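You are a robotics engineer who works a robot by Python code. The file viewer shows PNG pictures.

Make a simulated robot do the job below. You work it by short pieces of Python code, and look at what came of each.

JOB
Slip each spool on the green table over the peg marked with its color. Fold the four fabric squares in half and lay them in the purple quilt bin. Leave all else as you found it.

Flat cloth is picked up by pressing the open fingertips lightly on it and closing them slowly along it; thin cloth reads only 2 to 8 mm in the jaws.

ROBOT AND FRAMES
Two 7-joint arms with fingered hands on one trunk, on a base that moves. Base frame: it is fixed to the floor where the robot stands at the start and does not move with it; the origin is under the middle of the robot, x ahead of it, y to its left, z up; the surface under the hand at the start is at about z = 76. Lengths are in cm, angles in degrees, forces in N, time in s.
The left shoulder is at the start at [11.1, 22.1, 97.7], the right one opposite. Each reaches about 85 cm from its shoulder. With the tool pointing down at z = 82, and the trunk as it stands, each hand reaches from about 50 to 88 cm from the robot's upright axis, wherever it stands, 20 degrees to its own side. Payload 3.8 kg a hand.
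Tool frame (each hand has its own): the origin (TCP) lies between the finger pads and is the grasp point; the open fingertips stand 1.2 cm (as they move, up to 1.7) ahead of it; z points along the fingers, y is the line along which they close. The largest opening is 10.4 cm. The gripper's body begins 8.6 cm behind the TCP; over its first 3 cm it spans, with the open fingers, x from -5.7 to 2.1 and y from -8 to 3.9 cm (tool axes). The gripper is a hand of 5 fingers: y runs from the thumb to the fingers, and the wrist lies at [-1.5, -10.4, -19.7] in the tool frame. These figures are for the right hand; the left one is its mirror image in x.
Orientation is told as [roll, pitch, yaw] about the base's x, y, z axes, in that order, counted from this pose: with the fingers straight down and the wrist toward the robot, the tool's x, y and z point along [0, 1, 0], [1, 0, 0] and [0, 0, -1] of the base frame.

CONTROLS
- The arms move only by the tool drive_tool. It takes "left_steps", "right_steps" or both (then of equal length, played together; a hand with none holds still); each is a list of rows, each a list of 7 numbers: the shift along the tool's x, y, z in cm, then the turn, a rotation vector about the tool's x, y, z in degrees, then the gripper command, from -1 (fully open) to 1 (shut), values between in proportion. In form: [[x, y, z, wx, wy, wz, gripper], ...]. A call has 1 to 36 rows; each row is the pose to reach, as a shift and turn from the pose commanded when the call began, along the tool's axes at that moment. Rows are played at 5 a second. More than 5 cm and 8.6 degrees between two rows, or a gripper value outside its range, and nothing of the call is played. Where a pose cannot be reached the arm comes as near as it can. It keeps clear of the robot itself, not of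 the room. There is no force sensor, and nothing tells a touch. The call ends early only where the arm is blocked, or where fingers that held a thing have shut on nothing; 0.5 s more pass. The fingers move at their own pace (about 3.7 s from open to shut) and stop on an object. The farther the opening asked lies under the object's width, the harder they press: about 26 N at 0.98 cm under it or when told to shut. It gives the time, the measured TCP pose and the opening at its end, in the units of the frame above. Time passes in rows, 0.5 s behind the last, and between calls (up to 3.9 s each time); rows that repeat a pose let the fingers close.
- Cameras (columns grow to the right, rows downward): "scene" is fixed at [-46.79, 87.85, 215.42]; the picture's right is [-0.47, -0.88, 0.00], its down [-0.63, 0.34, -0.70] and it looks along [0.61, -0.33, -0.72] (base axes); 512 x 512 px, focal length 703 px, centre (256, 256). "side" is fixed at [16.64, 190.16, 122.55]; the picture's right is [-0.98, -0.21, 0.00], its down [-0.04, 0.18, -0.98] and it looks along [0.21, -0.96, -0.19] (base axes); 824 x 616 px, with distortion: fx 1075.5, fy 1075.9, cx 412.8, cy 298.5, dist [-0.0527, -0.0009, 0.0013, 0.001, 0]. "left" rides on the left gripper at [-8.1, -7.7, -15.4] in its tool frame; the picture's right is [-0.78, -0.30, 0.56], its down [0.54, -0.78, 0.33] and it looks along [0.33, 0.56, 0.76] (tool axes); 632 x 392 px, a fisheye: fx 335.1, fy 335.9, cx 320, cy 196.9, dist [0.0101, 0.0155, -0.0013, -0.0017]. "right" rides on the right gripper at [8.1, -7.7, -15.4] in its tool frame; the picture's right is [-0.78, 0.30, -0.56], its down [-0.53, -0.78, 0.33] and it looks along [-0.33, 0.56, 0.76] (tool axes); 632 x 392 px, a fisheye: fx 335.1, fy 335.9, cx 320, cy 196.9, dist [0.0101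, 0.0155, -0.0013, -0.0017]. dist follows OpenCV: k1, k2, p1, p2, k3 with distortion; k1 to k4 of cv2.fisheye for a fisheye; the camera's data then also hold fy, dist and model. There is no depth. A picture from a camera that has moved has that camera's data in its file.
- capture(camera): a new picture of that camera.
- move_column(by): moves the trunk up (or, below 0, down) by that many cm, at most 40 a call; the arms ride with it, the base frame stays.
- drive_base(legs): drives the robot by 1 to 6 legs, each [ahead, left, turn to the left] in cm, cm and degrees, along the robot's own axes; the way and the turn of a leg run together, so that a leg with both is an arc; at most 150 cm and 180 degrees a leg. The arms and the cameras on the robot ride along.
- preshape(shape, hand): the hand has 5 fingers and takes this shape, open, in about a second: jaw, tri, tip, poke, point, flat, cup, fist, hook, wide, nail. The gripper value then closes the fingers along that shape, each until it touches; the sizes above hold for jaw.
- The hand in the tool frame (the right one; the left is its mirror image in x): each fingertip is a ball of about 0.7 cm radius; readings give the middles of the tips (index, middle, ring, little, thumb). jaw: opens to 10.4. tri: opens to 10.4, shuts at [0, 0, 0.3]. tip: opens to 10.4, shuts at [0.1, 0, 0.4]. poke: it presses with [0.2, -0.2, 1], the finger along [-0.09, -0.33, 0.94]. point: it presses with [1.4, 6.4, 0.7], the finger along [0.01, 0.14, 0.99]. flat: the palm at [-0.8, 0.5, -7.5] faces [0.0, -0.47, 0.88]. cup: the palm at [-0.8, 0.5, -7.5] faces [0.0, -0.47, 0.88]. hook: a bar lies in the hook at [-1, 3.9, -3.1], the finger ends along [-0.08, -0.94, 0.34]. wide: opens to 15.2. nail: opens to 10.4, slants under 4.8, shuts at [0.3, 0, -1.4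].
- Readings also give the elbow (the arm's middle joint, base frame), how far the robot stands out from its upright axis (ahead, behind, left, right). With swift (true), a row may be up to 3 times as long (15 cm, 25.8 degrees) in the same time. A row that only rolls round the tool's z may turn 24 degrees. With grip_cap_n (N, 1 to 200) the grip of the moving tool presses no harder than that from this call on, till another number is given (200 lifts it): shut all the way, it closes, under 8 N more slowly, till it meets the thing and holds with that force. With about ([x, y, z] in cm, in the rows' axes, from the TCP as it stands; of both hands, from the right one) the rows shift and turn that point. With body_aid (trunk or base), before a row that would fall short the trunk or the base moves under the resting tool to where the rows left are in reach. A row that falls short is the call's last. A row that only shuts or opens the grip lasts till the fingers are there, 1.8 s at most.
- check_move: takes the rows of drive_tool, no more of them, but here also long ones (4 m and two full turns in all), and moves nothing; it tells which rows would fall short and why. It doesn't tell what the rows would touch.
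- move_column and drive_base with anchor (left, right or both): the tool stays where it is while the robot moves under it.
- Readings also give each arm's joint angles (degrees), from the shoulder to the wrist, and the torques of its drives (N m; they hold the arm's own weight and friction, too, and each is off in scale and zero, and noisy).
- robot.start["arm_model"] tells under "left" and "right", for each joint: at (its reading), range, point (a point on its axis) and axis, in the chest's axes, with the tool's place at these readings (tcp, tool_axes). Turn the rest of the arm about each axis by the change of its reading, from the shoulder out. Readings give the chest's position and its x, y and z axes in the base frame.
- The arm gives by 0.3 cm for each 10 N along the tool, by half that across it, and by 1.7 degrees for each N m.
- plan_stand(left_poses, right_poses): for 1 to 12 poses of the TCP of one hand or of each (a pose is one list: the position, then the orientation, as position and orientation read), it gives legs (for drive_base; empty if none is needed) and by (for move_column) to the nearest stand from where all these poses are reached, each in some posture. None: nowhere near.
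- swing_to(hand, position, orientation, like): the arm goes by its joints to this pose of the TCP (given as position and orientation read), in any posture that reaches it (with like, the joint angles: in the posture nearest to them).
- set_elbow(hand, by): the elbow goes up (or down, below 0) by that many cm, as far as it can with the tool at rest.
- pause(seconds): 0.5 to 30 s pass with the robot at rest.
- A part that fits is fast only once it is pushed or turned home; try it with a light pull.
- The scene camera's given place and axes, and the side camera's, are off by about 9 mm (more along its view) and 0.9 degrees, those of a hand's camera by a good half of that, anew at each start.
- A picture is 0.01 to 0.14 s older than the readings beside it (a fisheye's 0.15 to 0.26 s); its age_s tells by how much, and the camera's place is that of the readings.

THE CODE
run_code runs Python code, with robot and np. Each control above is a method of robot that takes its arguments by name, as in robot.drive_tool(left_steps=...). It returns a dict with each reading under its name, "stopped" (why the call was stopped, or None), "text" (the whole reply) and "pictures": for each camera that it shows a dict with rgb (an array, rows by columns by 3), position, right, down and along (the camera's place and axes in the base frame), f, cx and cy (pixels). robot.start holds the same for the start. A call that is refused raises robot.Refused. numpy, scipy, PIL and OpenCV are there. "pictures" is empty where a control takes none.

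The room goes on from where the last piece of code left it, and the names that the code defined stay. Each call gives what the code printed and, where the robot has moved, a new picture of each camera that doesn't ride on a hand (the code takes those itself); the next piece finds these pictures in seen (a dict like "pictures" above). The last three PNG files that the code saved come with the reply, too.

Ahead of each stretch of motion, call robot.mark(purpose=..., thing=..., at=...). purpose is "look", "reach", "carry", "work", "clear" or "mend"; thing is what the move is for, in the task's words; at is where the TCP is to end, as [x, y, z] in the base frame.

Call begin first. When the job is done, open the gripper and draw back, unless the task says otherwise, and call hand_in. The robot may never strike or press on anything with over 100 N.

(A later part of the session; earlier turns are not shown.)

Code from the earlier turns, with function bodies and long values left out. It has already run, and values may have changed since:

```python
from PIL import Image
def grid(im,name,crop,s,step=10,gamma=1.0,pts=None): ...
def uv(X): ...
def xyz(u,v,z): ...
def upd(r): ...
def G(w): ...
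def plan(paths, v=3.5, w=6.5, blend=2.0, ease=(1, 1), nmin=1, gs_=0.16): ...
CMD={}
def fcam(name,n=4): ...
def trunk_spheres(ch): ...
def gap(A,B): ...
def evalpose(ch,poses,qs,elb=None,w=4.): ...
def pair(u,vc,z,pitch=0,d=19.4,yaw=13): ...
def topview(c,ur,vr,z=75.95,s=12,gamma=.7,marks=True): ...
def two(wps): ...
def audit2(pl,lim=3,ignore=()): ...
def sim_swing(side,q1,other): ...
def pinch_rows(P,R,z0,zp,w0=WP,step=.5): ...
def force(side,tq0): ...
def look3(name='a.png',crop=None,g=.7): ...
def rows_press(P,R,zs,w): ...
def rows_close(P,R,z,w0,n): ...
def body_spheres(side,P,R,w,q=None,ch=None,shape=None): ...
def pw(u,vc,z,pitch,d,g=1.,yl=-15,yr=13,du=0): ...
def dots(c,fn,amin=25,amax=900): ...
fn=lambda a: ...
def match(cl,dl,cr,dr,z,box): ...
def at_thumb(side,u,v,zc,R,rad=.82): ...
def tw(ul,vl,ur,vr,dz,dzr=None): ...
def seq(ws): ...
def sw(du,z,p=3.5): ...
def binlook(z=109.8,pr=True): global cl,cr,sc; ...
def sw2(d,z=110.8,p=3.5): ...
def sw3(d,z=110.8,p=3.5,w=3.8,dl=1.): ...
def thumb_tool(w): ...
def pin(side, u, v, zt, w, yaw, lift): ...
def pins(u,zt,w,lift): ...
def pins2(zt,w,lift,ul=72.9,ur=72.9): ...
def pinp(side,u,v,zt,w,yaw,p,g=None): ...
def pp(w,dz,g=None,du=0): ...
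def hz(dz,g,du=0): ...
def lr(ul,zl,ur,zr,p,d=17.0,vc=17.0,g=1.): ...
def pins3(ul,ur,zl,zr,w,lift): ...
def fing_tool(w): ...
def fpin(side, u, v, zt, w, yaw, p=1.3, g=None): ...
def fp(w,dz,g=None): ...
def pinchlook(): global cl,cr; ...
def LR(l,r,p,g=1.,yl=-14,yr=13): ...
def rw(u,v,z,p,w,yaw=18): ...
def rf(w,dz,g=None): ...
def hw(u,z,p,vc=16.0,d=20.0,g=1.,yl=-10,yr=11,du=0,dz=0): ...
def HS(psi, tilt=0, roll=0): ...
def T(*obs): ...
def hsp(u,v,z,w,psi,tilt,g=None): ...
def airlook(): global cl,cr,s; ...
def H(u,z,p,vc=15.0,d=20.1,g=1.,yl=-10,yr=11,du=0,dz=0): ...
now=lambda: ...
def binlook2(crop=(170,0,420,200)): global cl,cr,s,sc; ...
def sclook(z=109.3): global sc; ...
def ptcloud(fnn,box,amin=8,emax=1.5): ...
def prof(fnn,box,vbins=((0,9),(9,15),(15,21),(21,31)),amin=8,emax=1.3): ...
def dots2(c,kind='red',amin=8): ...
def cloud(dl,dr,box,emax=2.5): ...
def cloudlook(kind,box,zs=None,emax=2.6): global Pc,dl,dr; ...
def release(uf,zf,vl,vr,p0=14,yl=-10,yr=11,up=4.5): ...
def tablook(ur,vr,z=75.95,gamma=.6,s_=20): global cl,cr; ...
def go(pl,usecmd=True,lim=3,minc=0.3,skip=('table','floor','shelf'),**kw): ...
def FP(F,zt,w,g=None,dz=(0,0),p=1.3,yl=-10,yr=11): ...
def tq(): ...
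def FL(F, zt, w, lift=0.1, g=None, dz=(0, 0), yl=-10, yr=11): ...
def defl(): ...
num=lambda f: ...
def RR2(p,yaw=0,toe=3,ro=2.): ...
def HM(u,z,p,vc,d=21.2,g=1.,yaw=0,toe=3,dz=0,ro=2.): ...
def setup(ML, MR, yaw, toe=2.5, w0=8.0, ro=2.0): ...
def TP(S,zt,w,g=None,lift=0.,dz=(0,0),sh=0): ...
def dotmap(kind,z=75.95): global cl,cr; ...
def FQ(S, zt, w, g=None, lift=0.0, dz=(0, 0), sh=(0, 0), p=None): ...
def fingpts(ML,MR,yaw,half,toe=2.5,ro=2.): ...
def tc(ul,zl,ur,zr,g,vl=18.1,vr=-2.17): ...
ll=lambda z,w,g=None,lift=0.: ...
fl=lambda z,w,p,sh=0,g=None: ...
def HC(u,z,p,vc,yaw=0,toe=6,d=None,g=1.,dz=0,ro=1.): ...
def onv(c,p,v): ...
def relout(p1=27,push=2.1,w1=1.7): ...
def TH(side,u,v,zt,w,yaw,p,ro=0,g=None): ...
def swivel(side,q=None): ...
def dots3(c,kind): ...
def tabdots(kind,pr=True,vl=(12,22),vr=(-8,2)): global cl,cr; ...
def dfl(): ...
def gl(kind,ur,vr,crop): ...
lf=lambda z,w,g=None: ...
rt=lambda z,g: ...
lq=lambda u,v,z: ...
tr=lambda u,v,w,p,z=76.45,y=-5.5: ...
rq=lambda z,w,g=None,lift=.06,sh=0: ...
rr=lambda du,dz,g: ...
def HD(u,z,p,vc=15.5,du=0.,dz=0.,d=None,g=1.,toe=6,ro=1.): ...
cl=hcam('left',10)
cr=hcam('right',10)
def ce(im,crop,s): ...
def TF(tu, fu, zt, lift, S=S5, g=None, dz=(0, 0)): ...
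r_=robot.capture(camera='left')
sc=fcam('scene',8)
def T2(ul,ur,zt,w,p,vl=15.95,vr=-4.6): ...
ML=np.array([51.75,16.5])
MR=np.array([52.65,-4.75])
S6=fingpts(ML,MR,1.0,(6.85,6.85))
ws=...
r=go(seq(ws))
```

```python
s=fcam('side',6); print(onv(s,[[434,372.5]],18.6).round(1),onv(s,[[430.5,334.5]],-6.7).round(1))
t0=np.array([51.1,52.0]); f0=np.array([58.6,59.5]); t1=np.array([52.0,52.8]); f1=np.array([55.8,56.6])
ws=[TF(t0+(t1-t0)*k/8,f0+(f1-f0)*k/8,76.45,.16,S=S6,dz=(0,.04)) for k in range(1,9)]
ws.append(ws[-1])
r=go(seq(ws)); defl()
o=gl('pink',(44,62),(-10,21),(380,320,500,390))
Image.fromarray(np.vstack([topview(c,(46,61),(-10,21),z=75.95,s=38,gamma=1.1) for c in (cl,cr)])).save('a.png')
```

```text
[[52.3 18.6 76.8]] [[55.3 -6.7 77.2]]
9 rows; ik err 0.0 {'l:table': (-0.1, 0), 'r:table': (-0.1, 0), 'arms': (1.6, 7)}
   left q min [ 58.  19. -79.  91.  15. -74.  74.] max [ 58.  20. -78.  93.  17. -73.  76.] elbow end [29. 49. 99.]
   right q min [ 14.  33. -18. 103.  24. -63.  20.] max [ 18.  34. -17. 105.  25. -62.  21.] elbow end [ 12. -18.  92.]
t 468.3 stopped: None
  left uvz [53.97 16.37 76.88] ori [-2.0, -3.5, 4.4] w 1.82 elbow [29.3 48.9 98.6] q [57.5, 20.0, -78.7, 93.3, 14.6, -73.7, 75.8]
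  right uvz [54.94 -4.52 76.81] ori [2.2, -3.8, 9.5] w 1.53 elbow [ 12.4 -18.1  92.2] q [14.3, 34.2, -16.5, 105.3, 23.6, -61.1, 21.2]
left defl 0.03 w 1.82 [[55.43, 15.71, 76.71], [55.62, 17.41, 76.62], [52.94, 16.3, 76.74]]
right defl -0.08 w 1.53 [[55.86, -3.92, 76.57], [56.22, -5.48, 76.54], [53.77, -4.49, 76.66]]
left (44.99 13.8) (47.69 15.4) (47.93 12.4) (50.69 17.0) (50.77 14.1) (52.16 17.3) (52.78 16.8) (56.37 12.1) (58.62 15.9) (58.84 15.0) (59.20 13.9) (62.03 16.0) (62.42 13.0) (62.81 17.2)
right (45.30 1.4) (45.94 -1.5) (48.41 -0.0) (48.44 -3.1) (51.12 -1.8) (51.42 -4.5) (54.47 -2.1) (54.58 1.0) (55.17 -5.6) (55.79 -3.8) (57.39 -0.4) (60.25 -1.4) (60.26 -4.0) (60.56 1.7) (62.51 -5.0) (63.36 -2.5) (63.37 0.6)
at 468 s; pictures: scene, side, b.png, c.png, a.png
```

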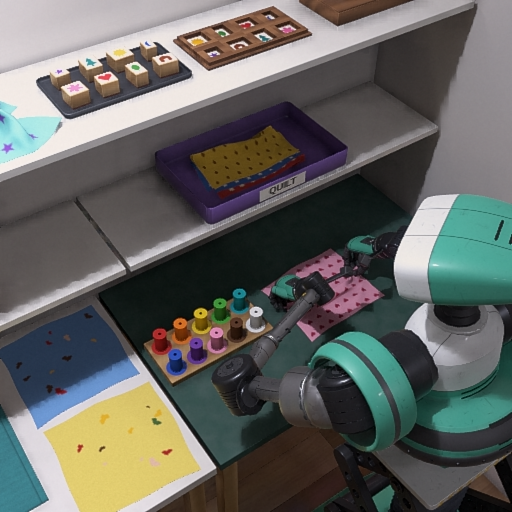

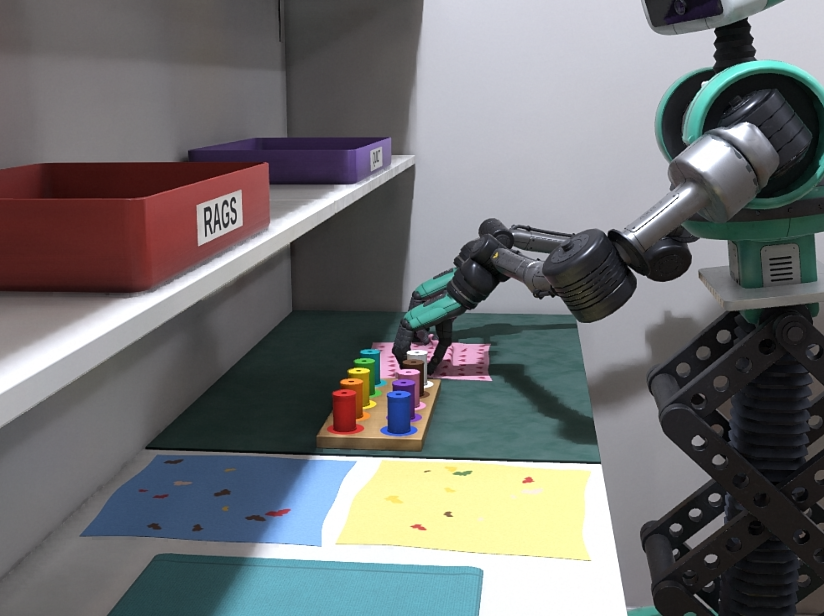

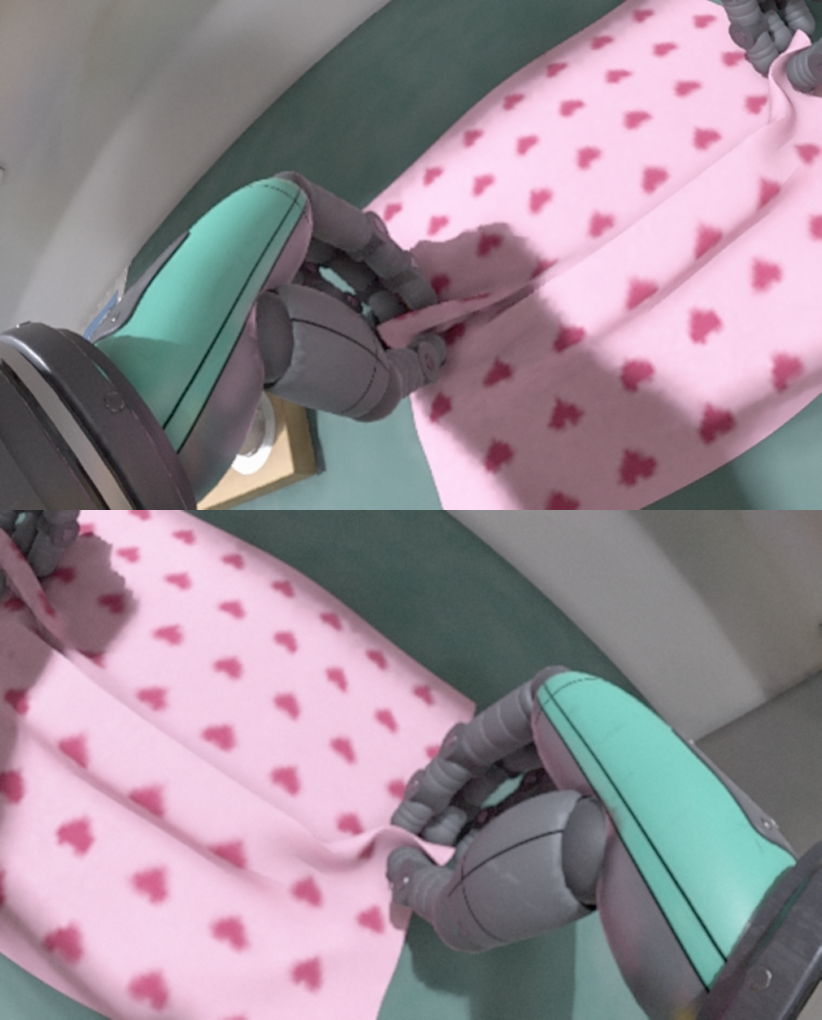

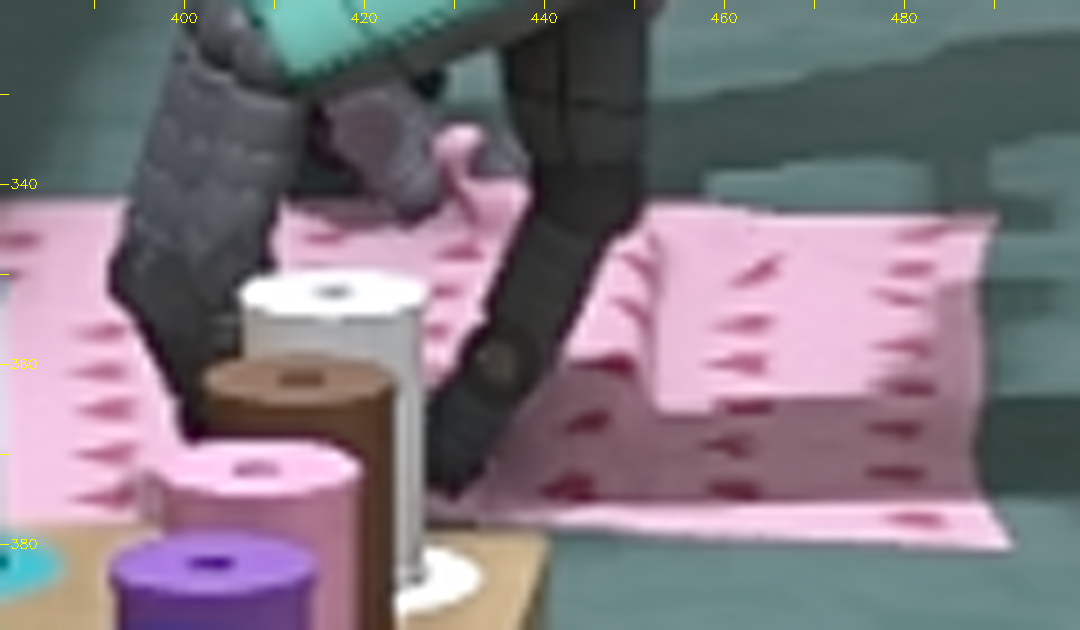

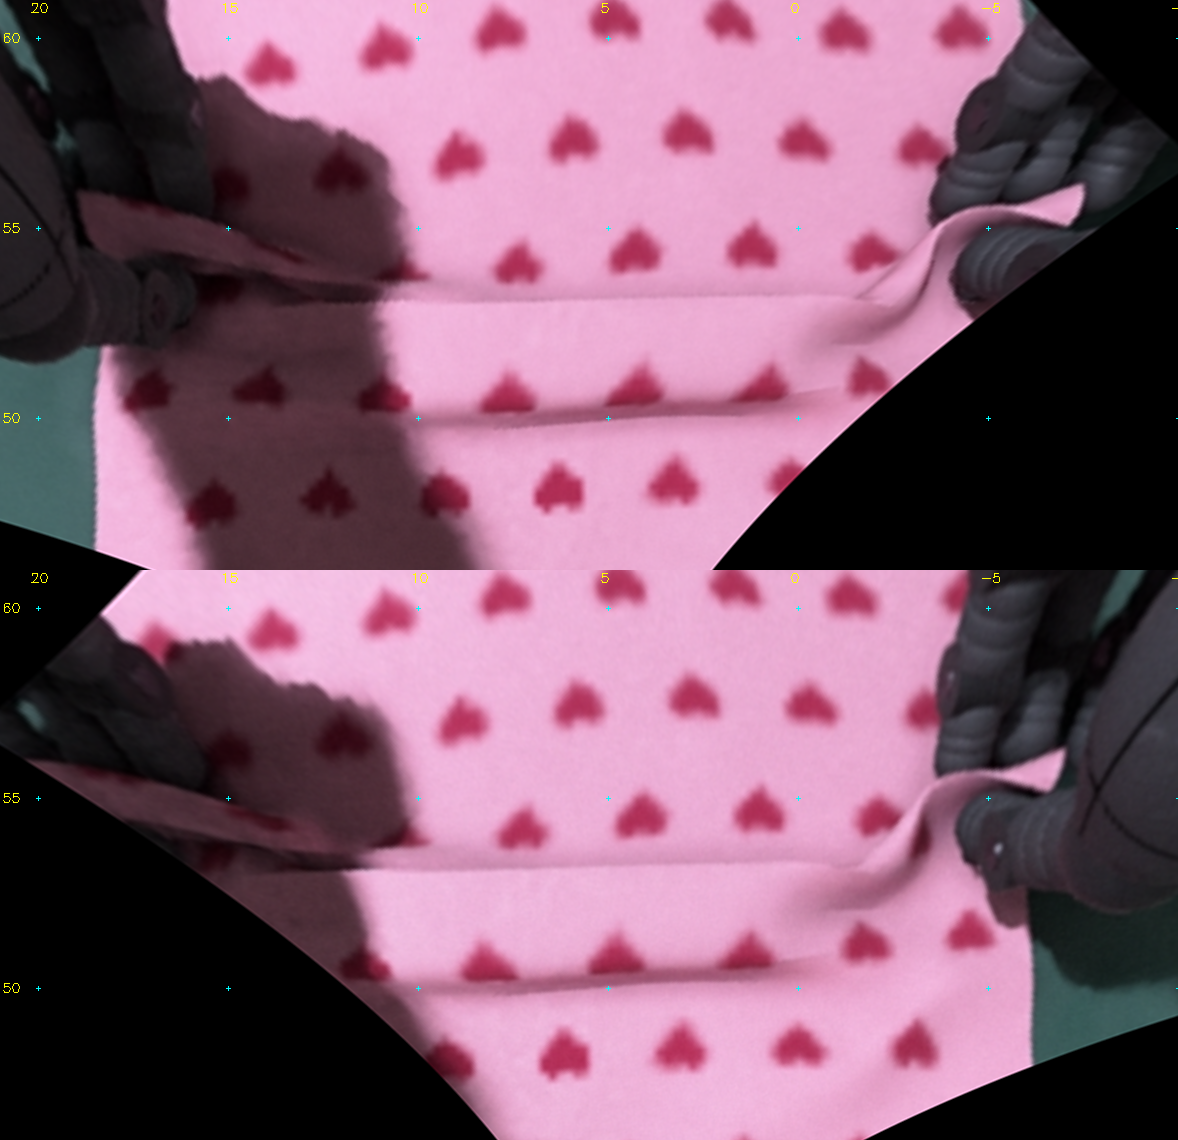

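```python
b={k:(uv(CMD[k][0]),CMD[k][1]) for k in ('left','right')}; sh_={'left':-.35,'right':-.22}
def pp(f,dz,g): return tuple((xyz(b[k][0][0]+f*sh_[k],b[k][0][1],b[k][0][2]+dz),b[k][1],g) for k in ('left','right'))
ws=[pp(.4,0,G(1.5)),pp(.8,.02,G(.7)),pp(1,.06,1.),pp(1,.06,1.),pp(1,.4,1.),pp(1,1.0,1.),pp(1,1.8,1.),pp(1,2.7,1.)]
robot.mark(purpose='reach',thing='pink fabric square',at=list(xyz(54.1,5.9,79.5).round(1)))
r=go(seq(ws)); defl()
o=gl('pink',(40,68),(-10,21),(360,300,520,390))
```

```text
8 rows; ik err 0.0 {'l:table': (-0.1, 0), 'r:table': (-0.0, 0), 'arms': (1.7, 7)}
   left q min [ 57.  20. -79.  94.  14. -77.  75.] max [ 59.  21. -77.  97.  16. -74.  76.] elbow end [30. 49. 99.]
   right q min [ 14.  34. -17. 106.  23. -66.  21.] max [ 15.  35. -15. 109.  25. -62.  22.] elbow end [ 13. -19.  93.]
t 471.5 stopped: None
  left uvz [53.62 16.35 79.52] ori [-1.9, -3.4, 4.4] w 0.67 elbow [29.8 49.5 99.5] q [59.6, 20.9, -78.1, 97.1, 16.9, -77.2, 75.5]
  right uvz [54.59 -4.46 79.51] ori [2.2, -3.8, 9.4] w 0.38 elbow [ 12.6 -18.6  92.6] q [15.0, 35.3, -15.3, 109.1, 25.0, -65.3, 21.9]
left defl -0.03 w 0.67 [[54.68, 15.63, 79.2], [54.61, 17.48, 79.35], [53.46, 16.24, 79.55]]
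right defl -0.08 w 0.38 [[55.22, -3.77, 79.15], [55.43, -5.62, 79.19], [53.86, -4.41, 79.24]]
left (45.26 14.0) (45.44 17.0) (48.26 15.5) (48.39 12.4) (51.48 14.1) (51.52 17.2) (53.00 18.8) (54.36 13.0) (54.42 17.5) (54.91 18.1) (54.92 16.4) (59.88 16.9) (60.71 16.1) (60.84 13.0)
right (45.50 1.6) (45.53 -1.4) (48.42 -2.8) (48.62 0.2) (51.63 -4.6) (53.68 -0.6) (55.45 -2.3) (55.89 -0.3) (56.09 -3.4) (56.81 -4.5) (58.55 -1.4) (58.84 1.7) (61.55 -2.5) (61.62 0.6)
at 473 s; pictures: scene, side, a.png, b.png, c.png
```

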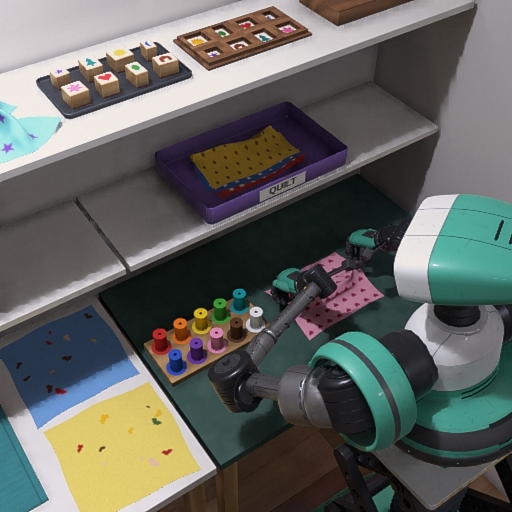

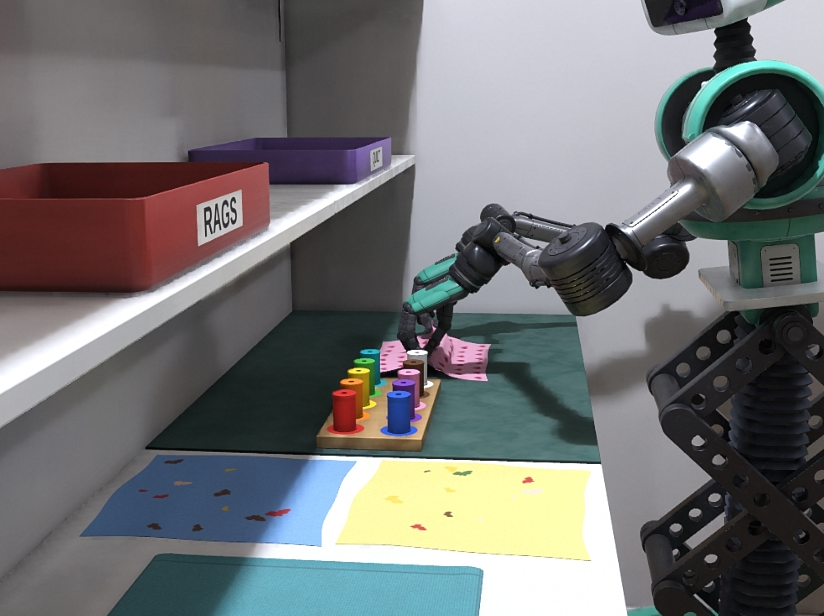

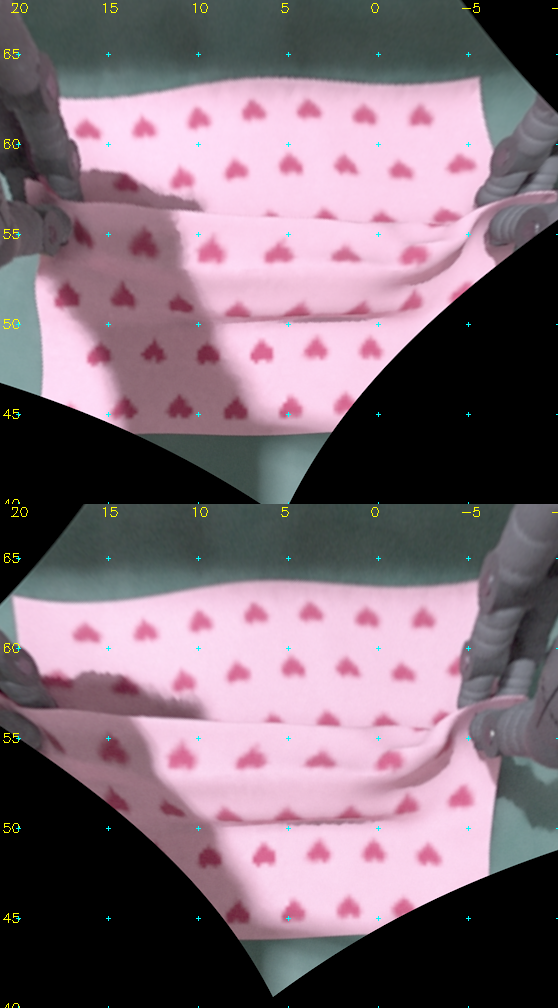

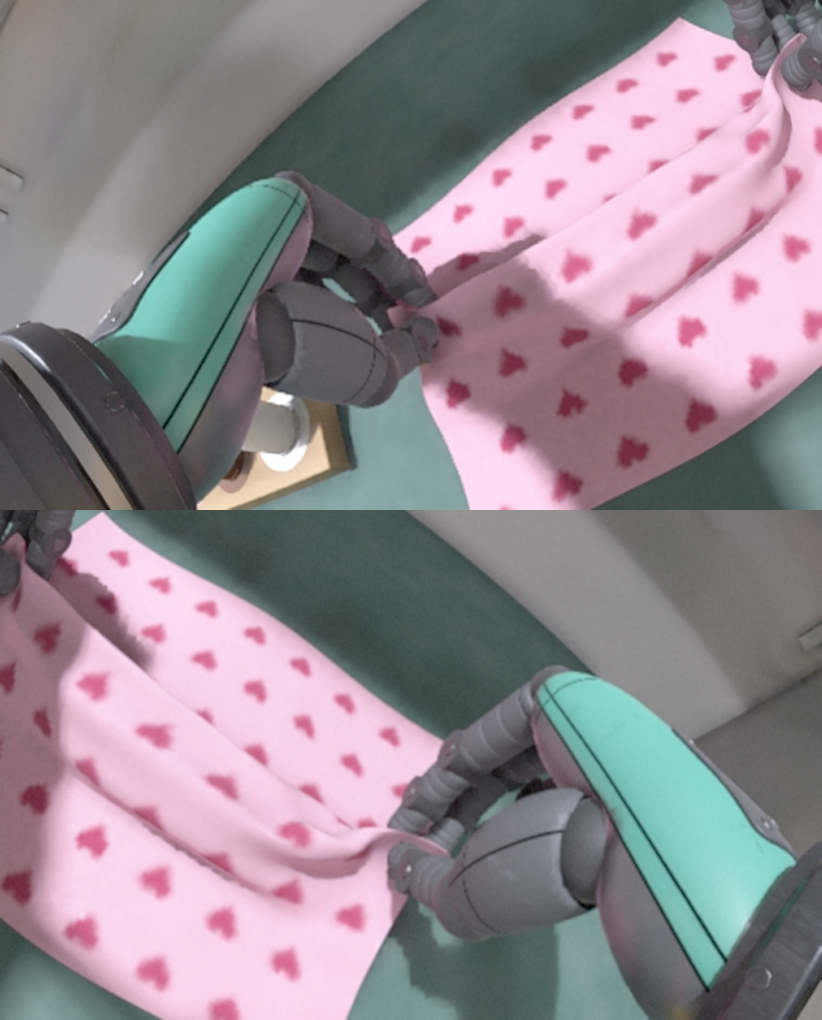

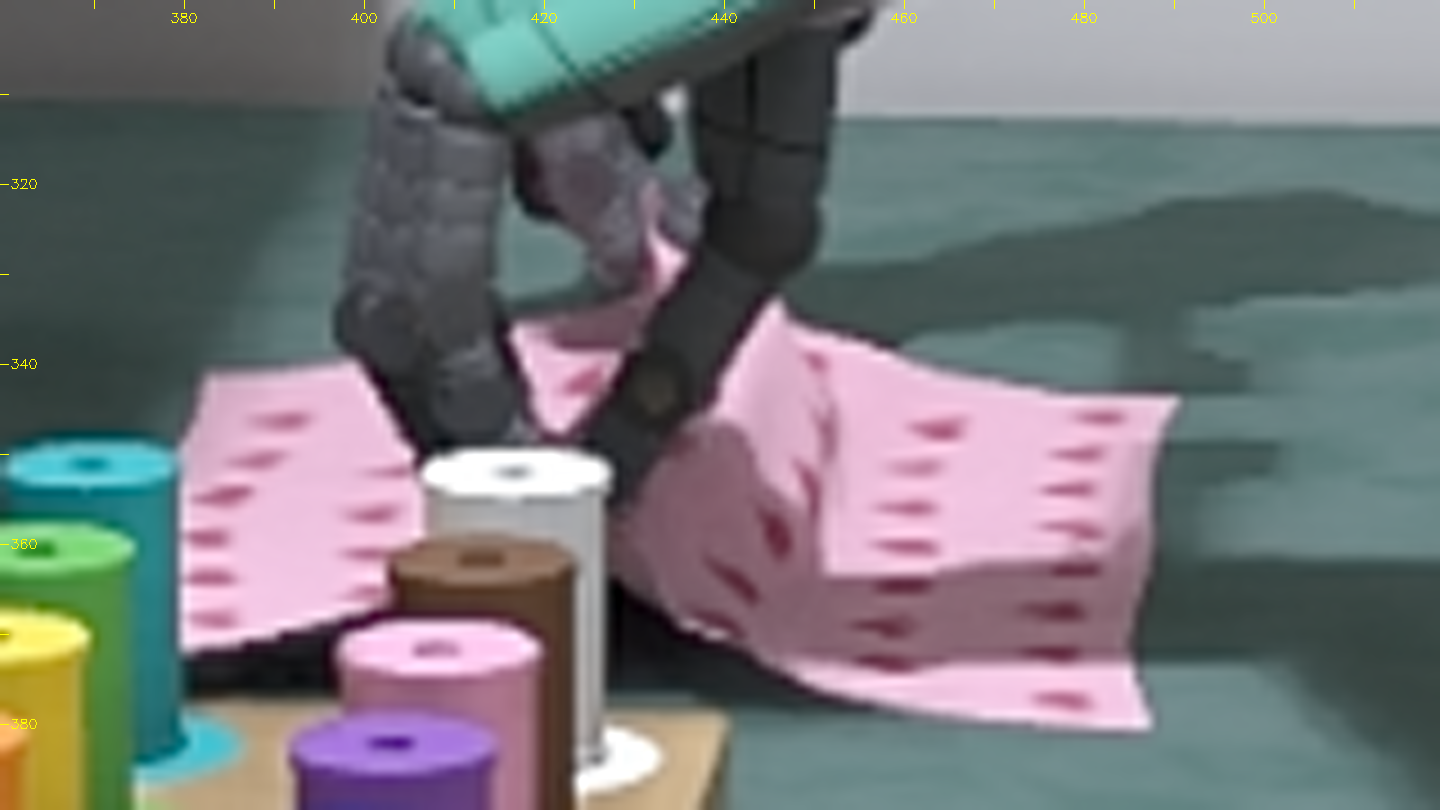

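```python
D=20.65
wps=[now(),HC(53.9,85,7,6.0,yaw=2,toe=3,ro=2),HC(53.3,94,14,7.0,yaw=1,toe=4,ro=1.6),HC(53.2,103.5,22,12.5,toe=5.5),HC(53.8,112,28,15.5)]
pl=plan(two(wps),v=[1.1,1.7,2.3,2.4],w=4,blend=2.5)
robot.mark(purpose='carry',thing='pink fabric square',at=list(xyz(53.8,15.5,112).round(1)))
r=go(pl)
s,cl,cr=look3('a.png')
s=fcam('side',8); sc=fcam('scene',8)
Image.fromarray(np.hstack([grid(s['rgb'],None,(385,135,465,245),8,gamma=.7,step=10),grid(sc['rgb'],None,(245,160,355,270),8,gamma=.8,step=10)])).save('b.png')
```

```text
20 rows; ik err 0.0 {'arms': (1.7, 3)}
   left q min [ 60.  21. -78.  98.  17. -91.  63.] max [ 79.  41. -57. 129.  30. -78.  76.] elbow end [ 30.  59. 110.]
   right q min [ 15.  29. -20. 110.  22. -95.  22.] max [ 48.  39.  -9. 134.  28. -66.  32.] elbow end [ 26. -16.  98.]
t 477.4 stopped: None
  left uvz [ 53.86  25.82 112.04] ori [-1.0, -28.0, -0.1] w 0.67 elbow [ 30.2  58.9 110.5] q [79.3, 40.7, -56.5, 128.7, 30.2, -90.7, 63.3]
  right uvz [ 53.82   5.12 111.97] ori [1.1, -27.8, 11.9] w 0.36 elbow [ 25.6 -15.9  98.3] q [47.8, 29.1, -19.2, 132.8, 22.4, -95.1, 31.8]
at 478 s; pictures: scene, side, a.png, b.png
```

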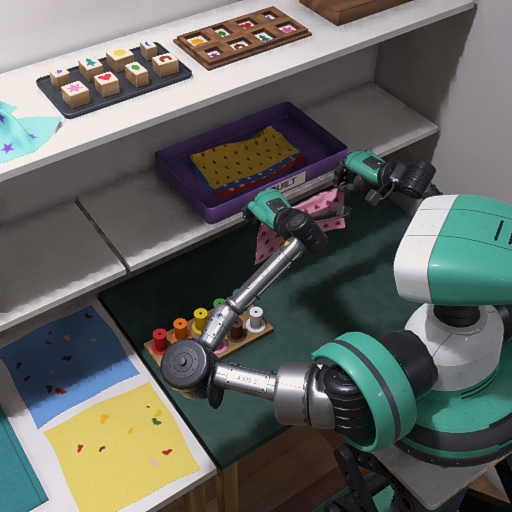

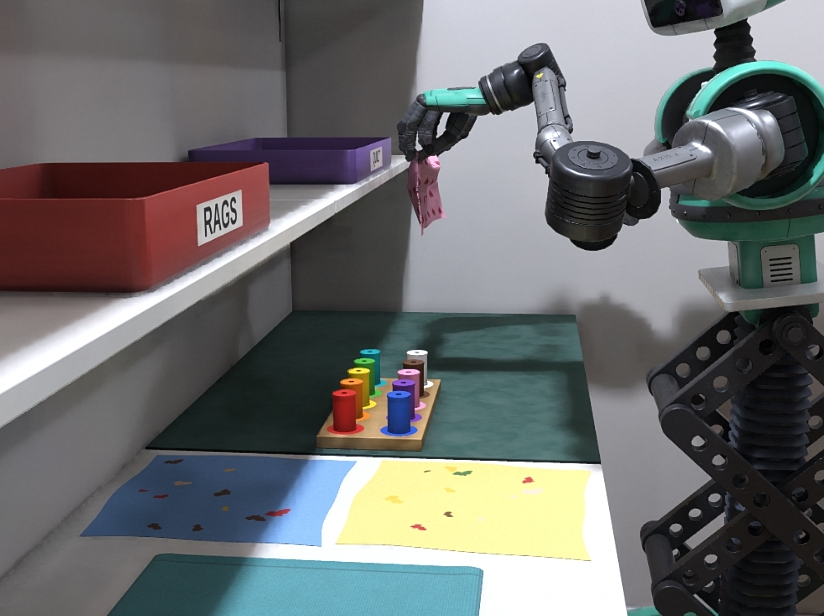

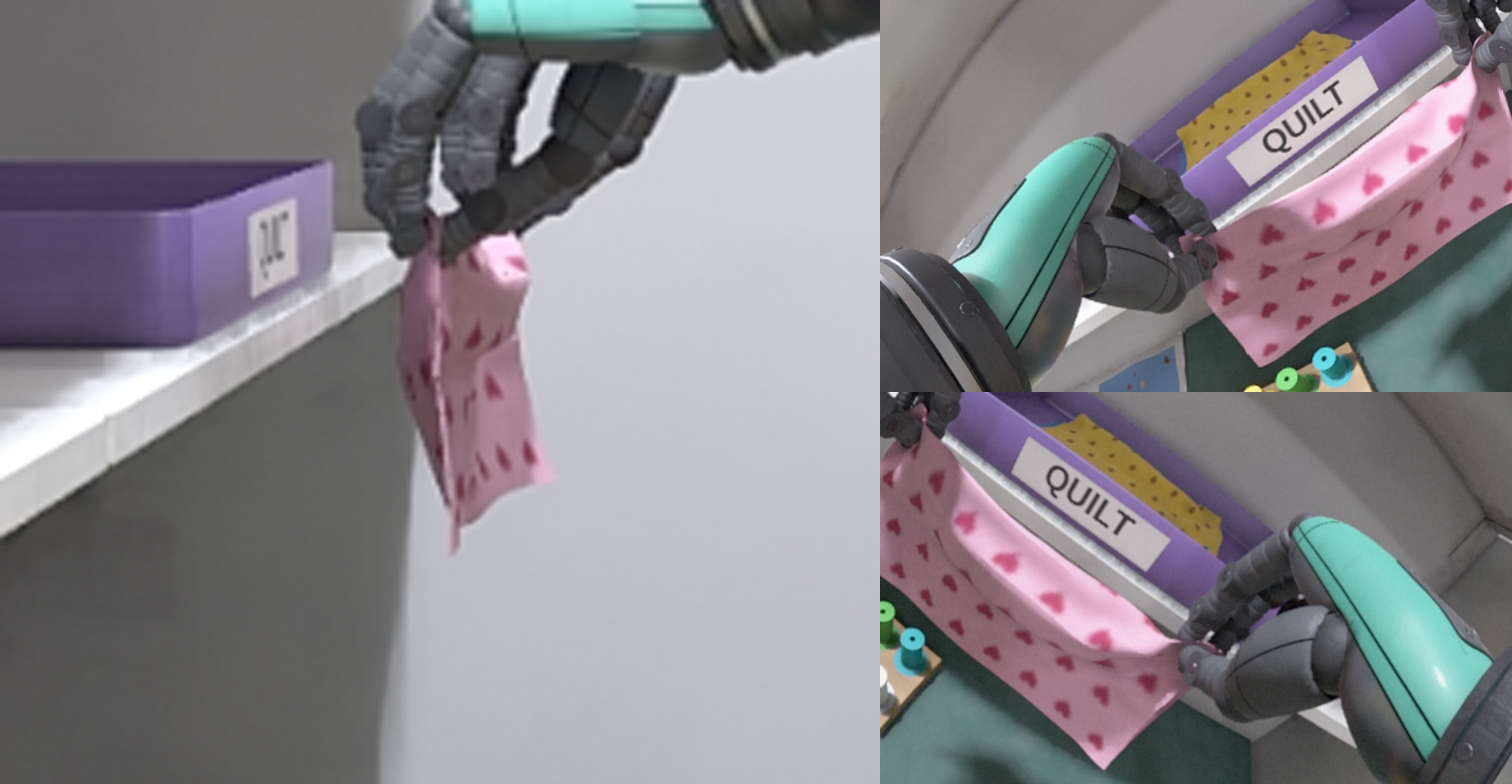

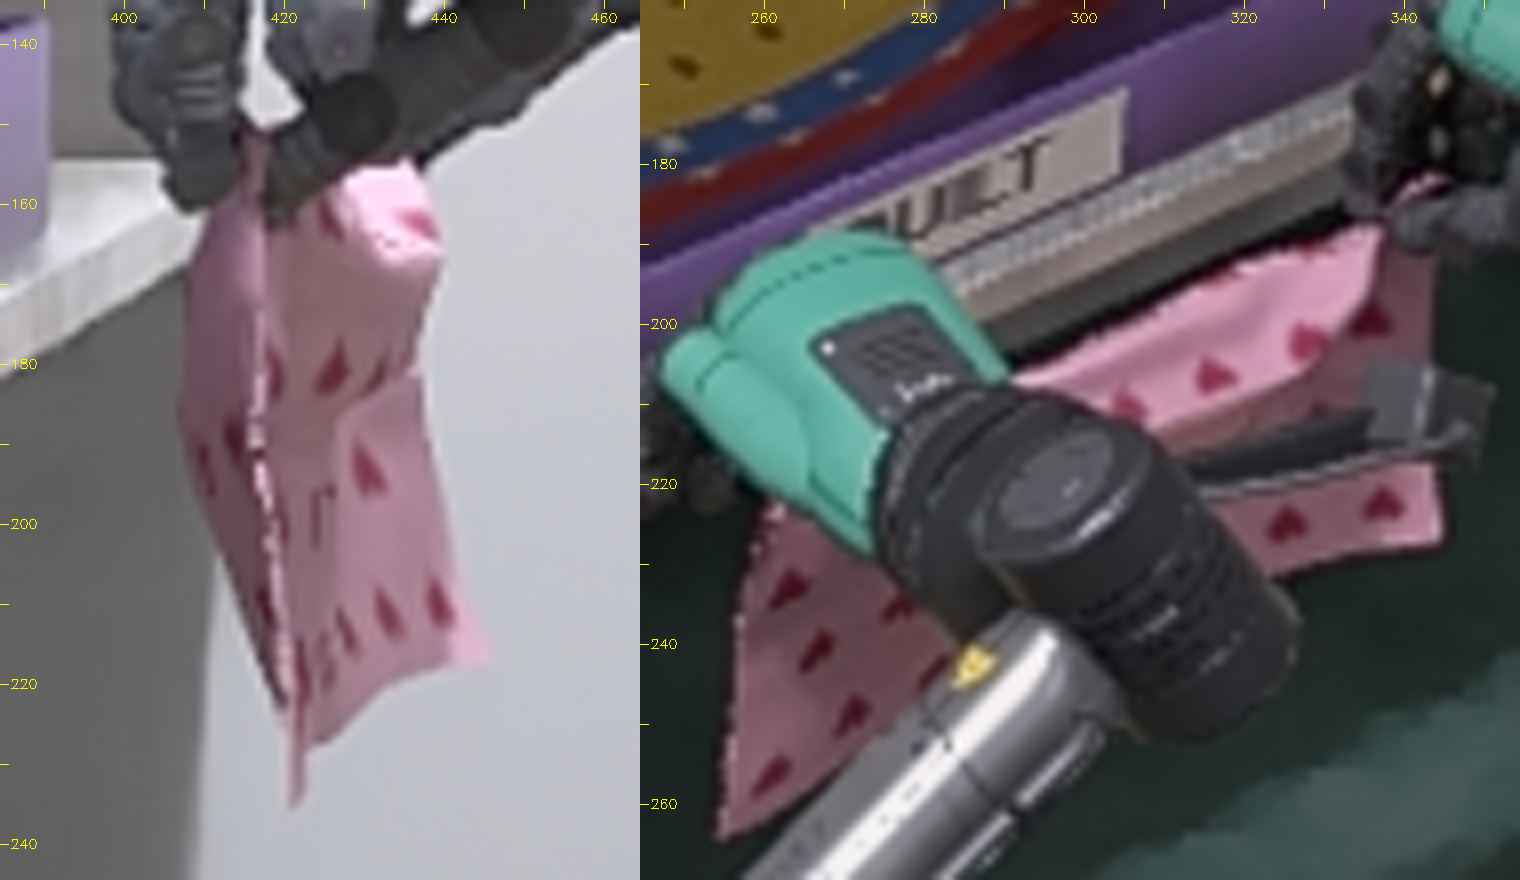

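```python
print(onv(s,[[421.5,235.5],[420,224]],28.2).round(1),onv(s,[[445.5,217]],3.0).round(1))
D=20.6
wps=[now(),HD(53.8,120.3,35),HD(56.2,127.2,42),HD(63.5,127.4,42),HD(66.4,124.3,37),HD(68.8,122.0,34),HD(72.4,120.0,30),HD(75.3,117.9,26)]
pl=plan(two(wps),v=[2.3,2.3,1.9,1.4,1.1,1.1,1.1],w=4,blend=2.0)
robot.mark(purpose='carry',thing='pink fabric square',at=list(xyz(80.2,15.5,112.3).round(1)))
r=go(pl)
if r:
    binlook2((200,40))
    Image.fromarray(np.vstack([topview(c,(60,88),(-4,36),z=110.4,s=18,gamma=.55) for c in (cl,cr)])).save('c.png')
```

```text
[[ 53.2  28.2 100.6]
 [ 53.4  28.2 102.3]] [[ 51.7   3.  100.4]]
25 rows; ik err 0.0 {}
   left q min [ 80.  19. -57.  70.  28. -93.  39.] max [ 94.  40. -51. 129.  36. -67.  63.] elbow end [ 35.  49. 116.]
   right q min [ 49.  14. -26.  74.  21. -98.  17.] max [ 79.  29. -18. 133.  24. -74.  32.] elbow end [ 35.  -9. 110.]
t 483.1 stopped: None
  left uvz [ 75.38  25.74 117.79] ori [-1.1, -26.1, 0.0] w 0.67 elbow [ 35.4  48.9 116.1] q [93.2, 19.0, -56.9, 70.3, 36.1, -67.0, 38.7]
  right uvz [ 75.34   5.12 117.87] ori [1.0, -26.3, 11.8] w 0.2 elbow [ 34.5  -8.4 109.6] q [78.1, 14.1, -25.8, 73.9, 22.9, -73.6, 16.5]
at 483 s; pictures: scene, side, a.png, b.png, c.png
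```

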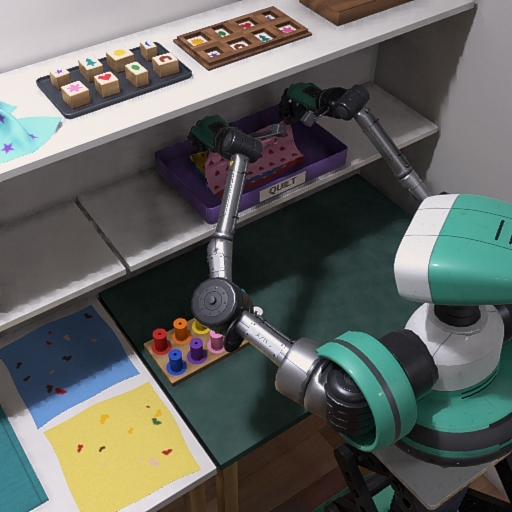

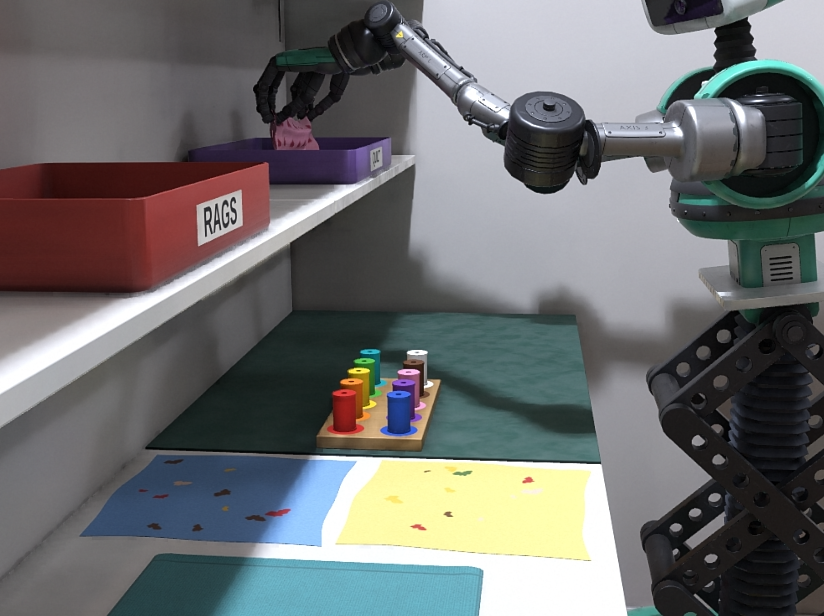

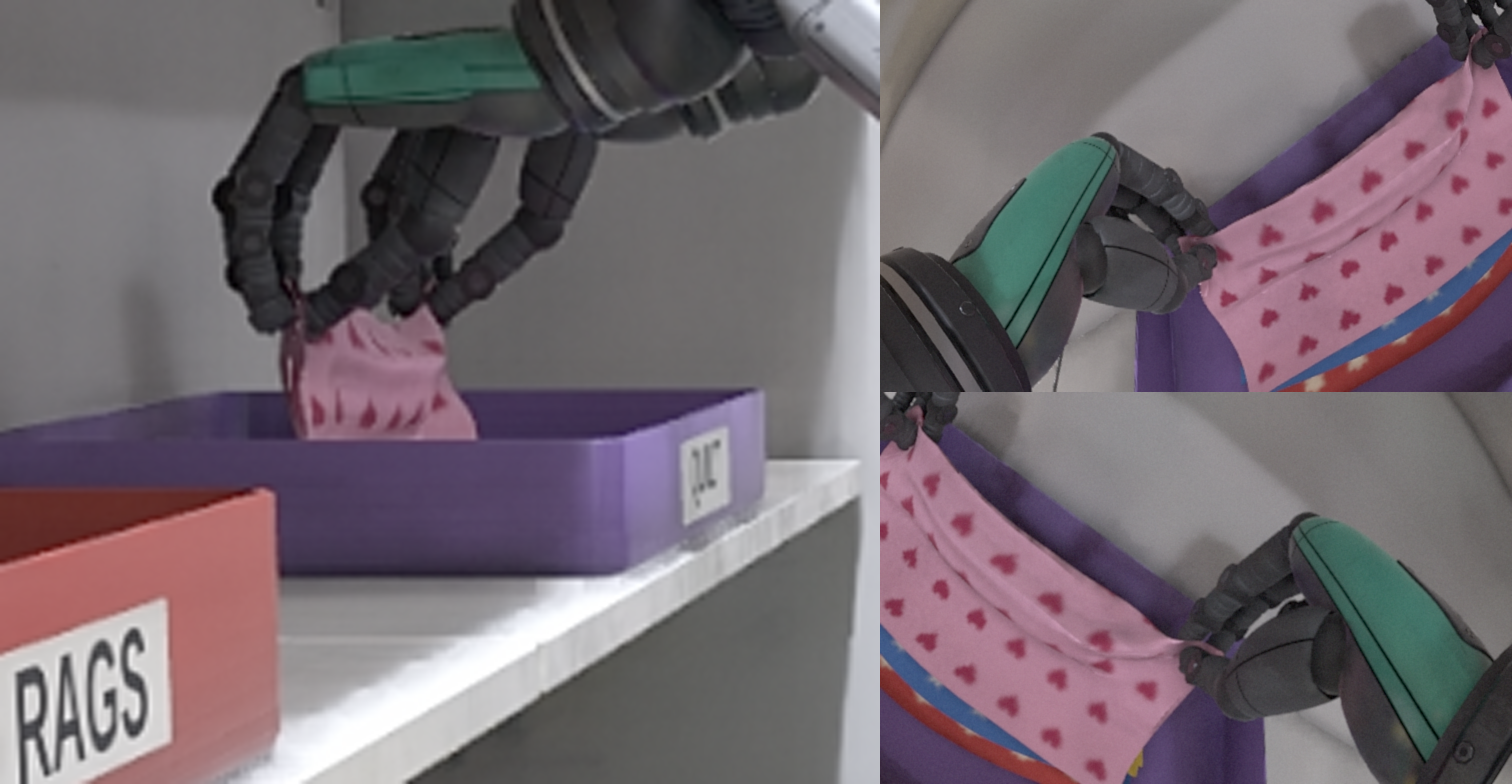

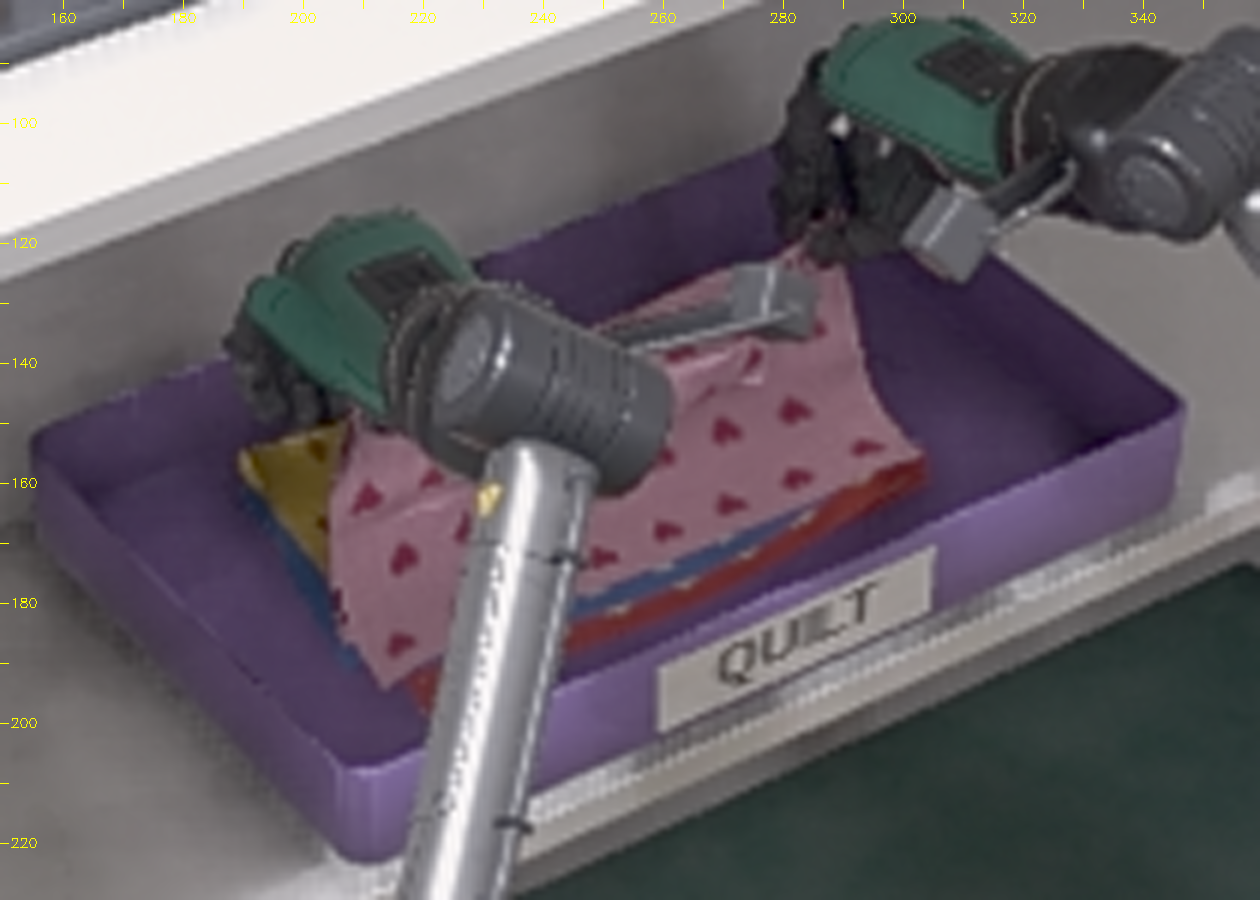

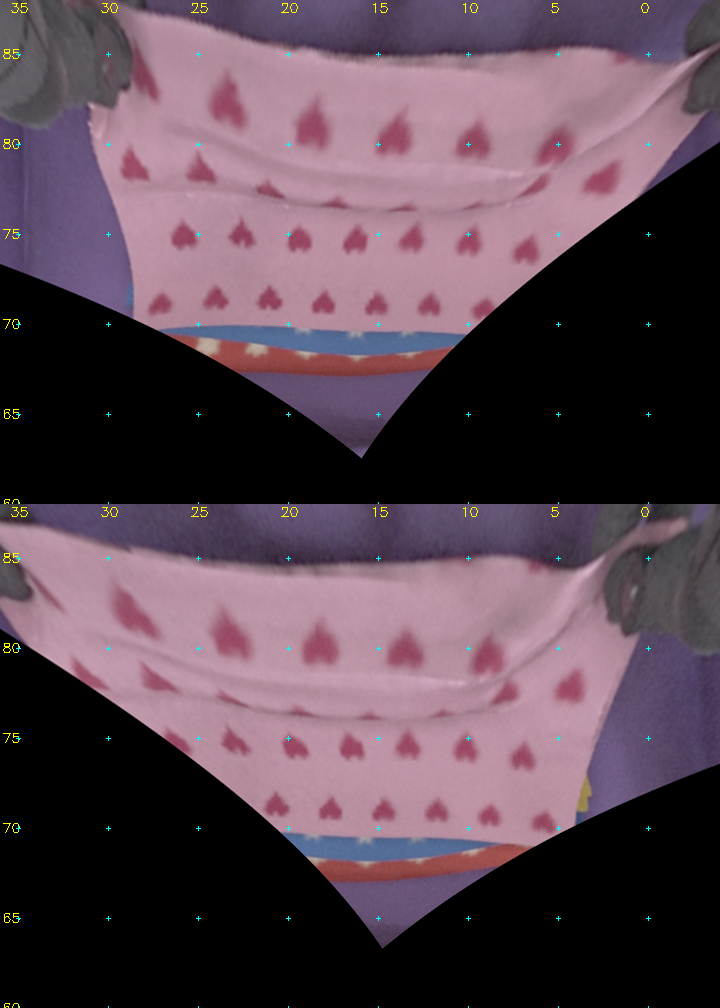

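```python
wps=[now(),HD(78.3,115.3,22,du=.2,vc=15.4),HD(80.7,112.2,19,du=.3,vc=15.4)]
pl=plan(two(wps),v=1.0,w=4,blend=1.5)
r=go(pl)
if r:
    binlook2((170,40))
    Image.fromarray(np.vstack([topview(c,(60,88),(-4,36),z=110.7,s=18,gamma=.55) for c in (cl,cr)])).save('c.png'); defl()
```

```text
10 rows; ik err 0.0 {'l:shelf': (2.3, 9), 'l:back': (2.7, 9), 'l:binB': (2.3, 9), 'l:binfloor': (2.0, 9), 'r:shelf': (2.3, 9), 'r:binB': (2.6, 9), 'r:binfloor': (2.0, 9), 'arms': (2.8, 8)}
   left q min [ 93.   6. -57.  40.  37. -67.  26.] max [ 96.  18. -57.  69.  42. -58.  38.] elbow end [ 36.  42. 118.]
   right q min [ 79.   8. -27.  48.  23. -73.  10.] max [ 86.  14. -26.  72.  25. -65.  16.] elbow end [ 36.  -5. 113.]
t 485.6 stopped: None
  left uvz [ 80.93  25.66 112.12] ori [-1.2, -19.2, -0.1] w 0.67 elbow [ 36.2  42.3 117.4] q [96.0, 6.2, -56.5, 40.2, 40.9, -57.6, 26.1]
  right uvz [ 80.59   5.   112.2 ] ori [0.9, -19.4, 12.0] w 0.2 elbow [ 35.6  -5.2 113. ] q [85.2, 7.7, -27.1, 48.2, 24.4, -64.4, 9.9]
left defl -0.08 w 0.67 [[81.98, 24.86, 112.09], [81.86, 26.61, 112.17], [80.75, 25.56, 112.11]]
right defl 0.0 w 0.2 [[81.27, 5.72, 112.02], [81.42, 3.99, 112.03], [80.09, 5.0, 111.92]]
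at 486 s; pictures: scene, side, a.png, b.png, c.png
```

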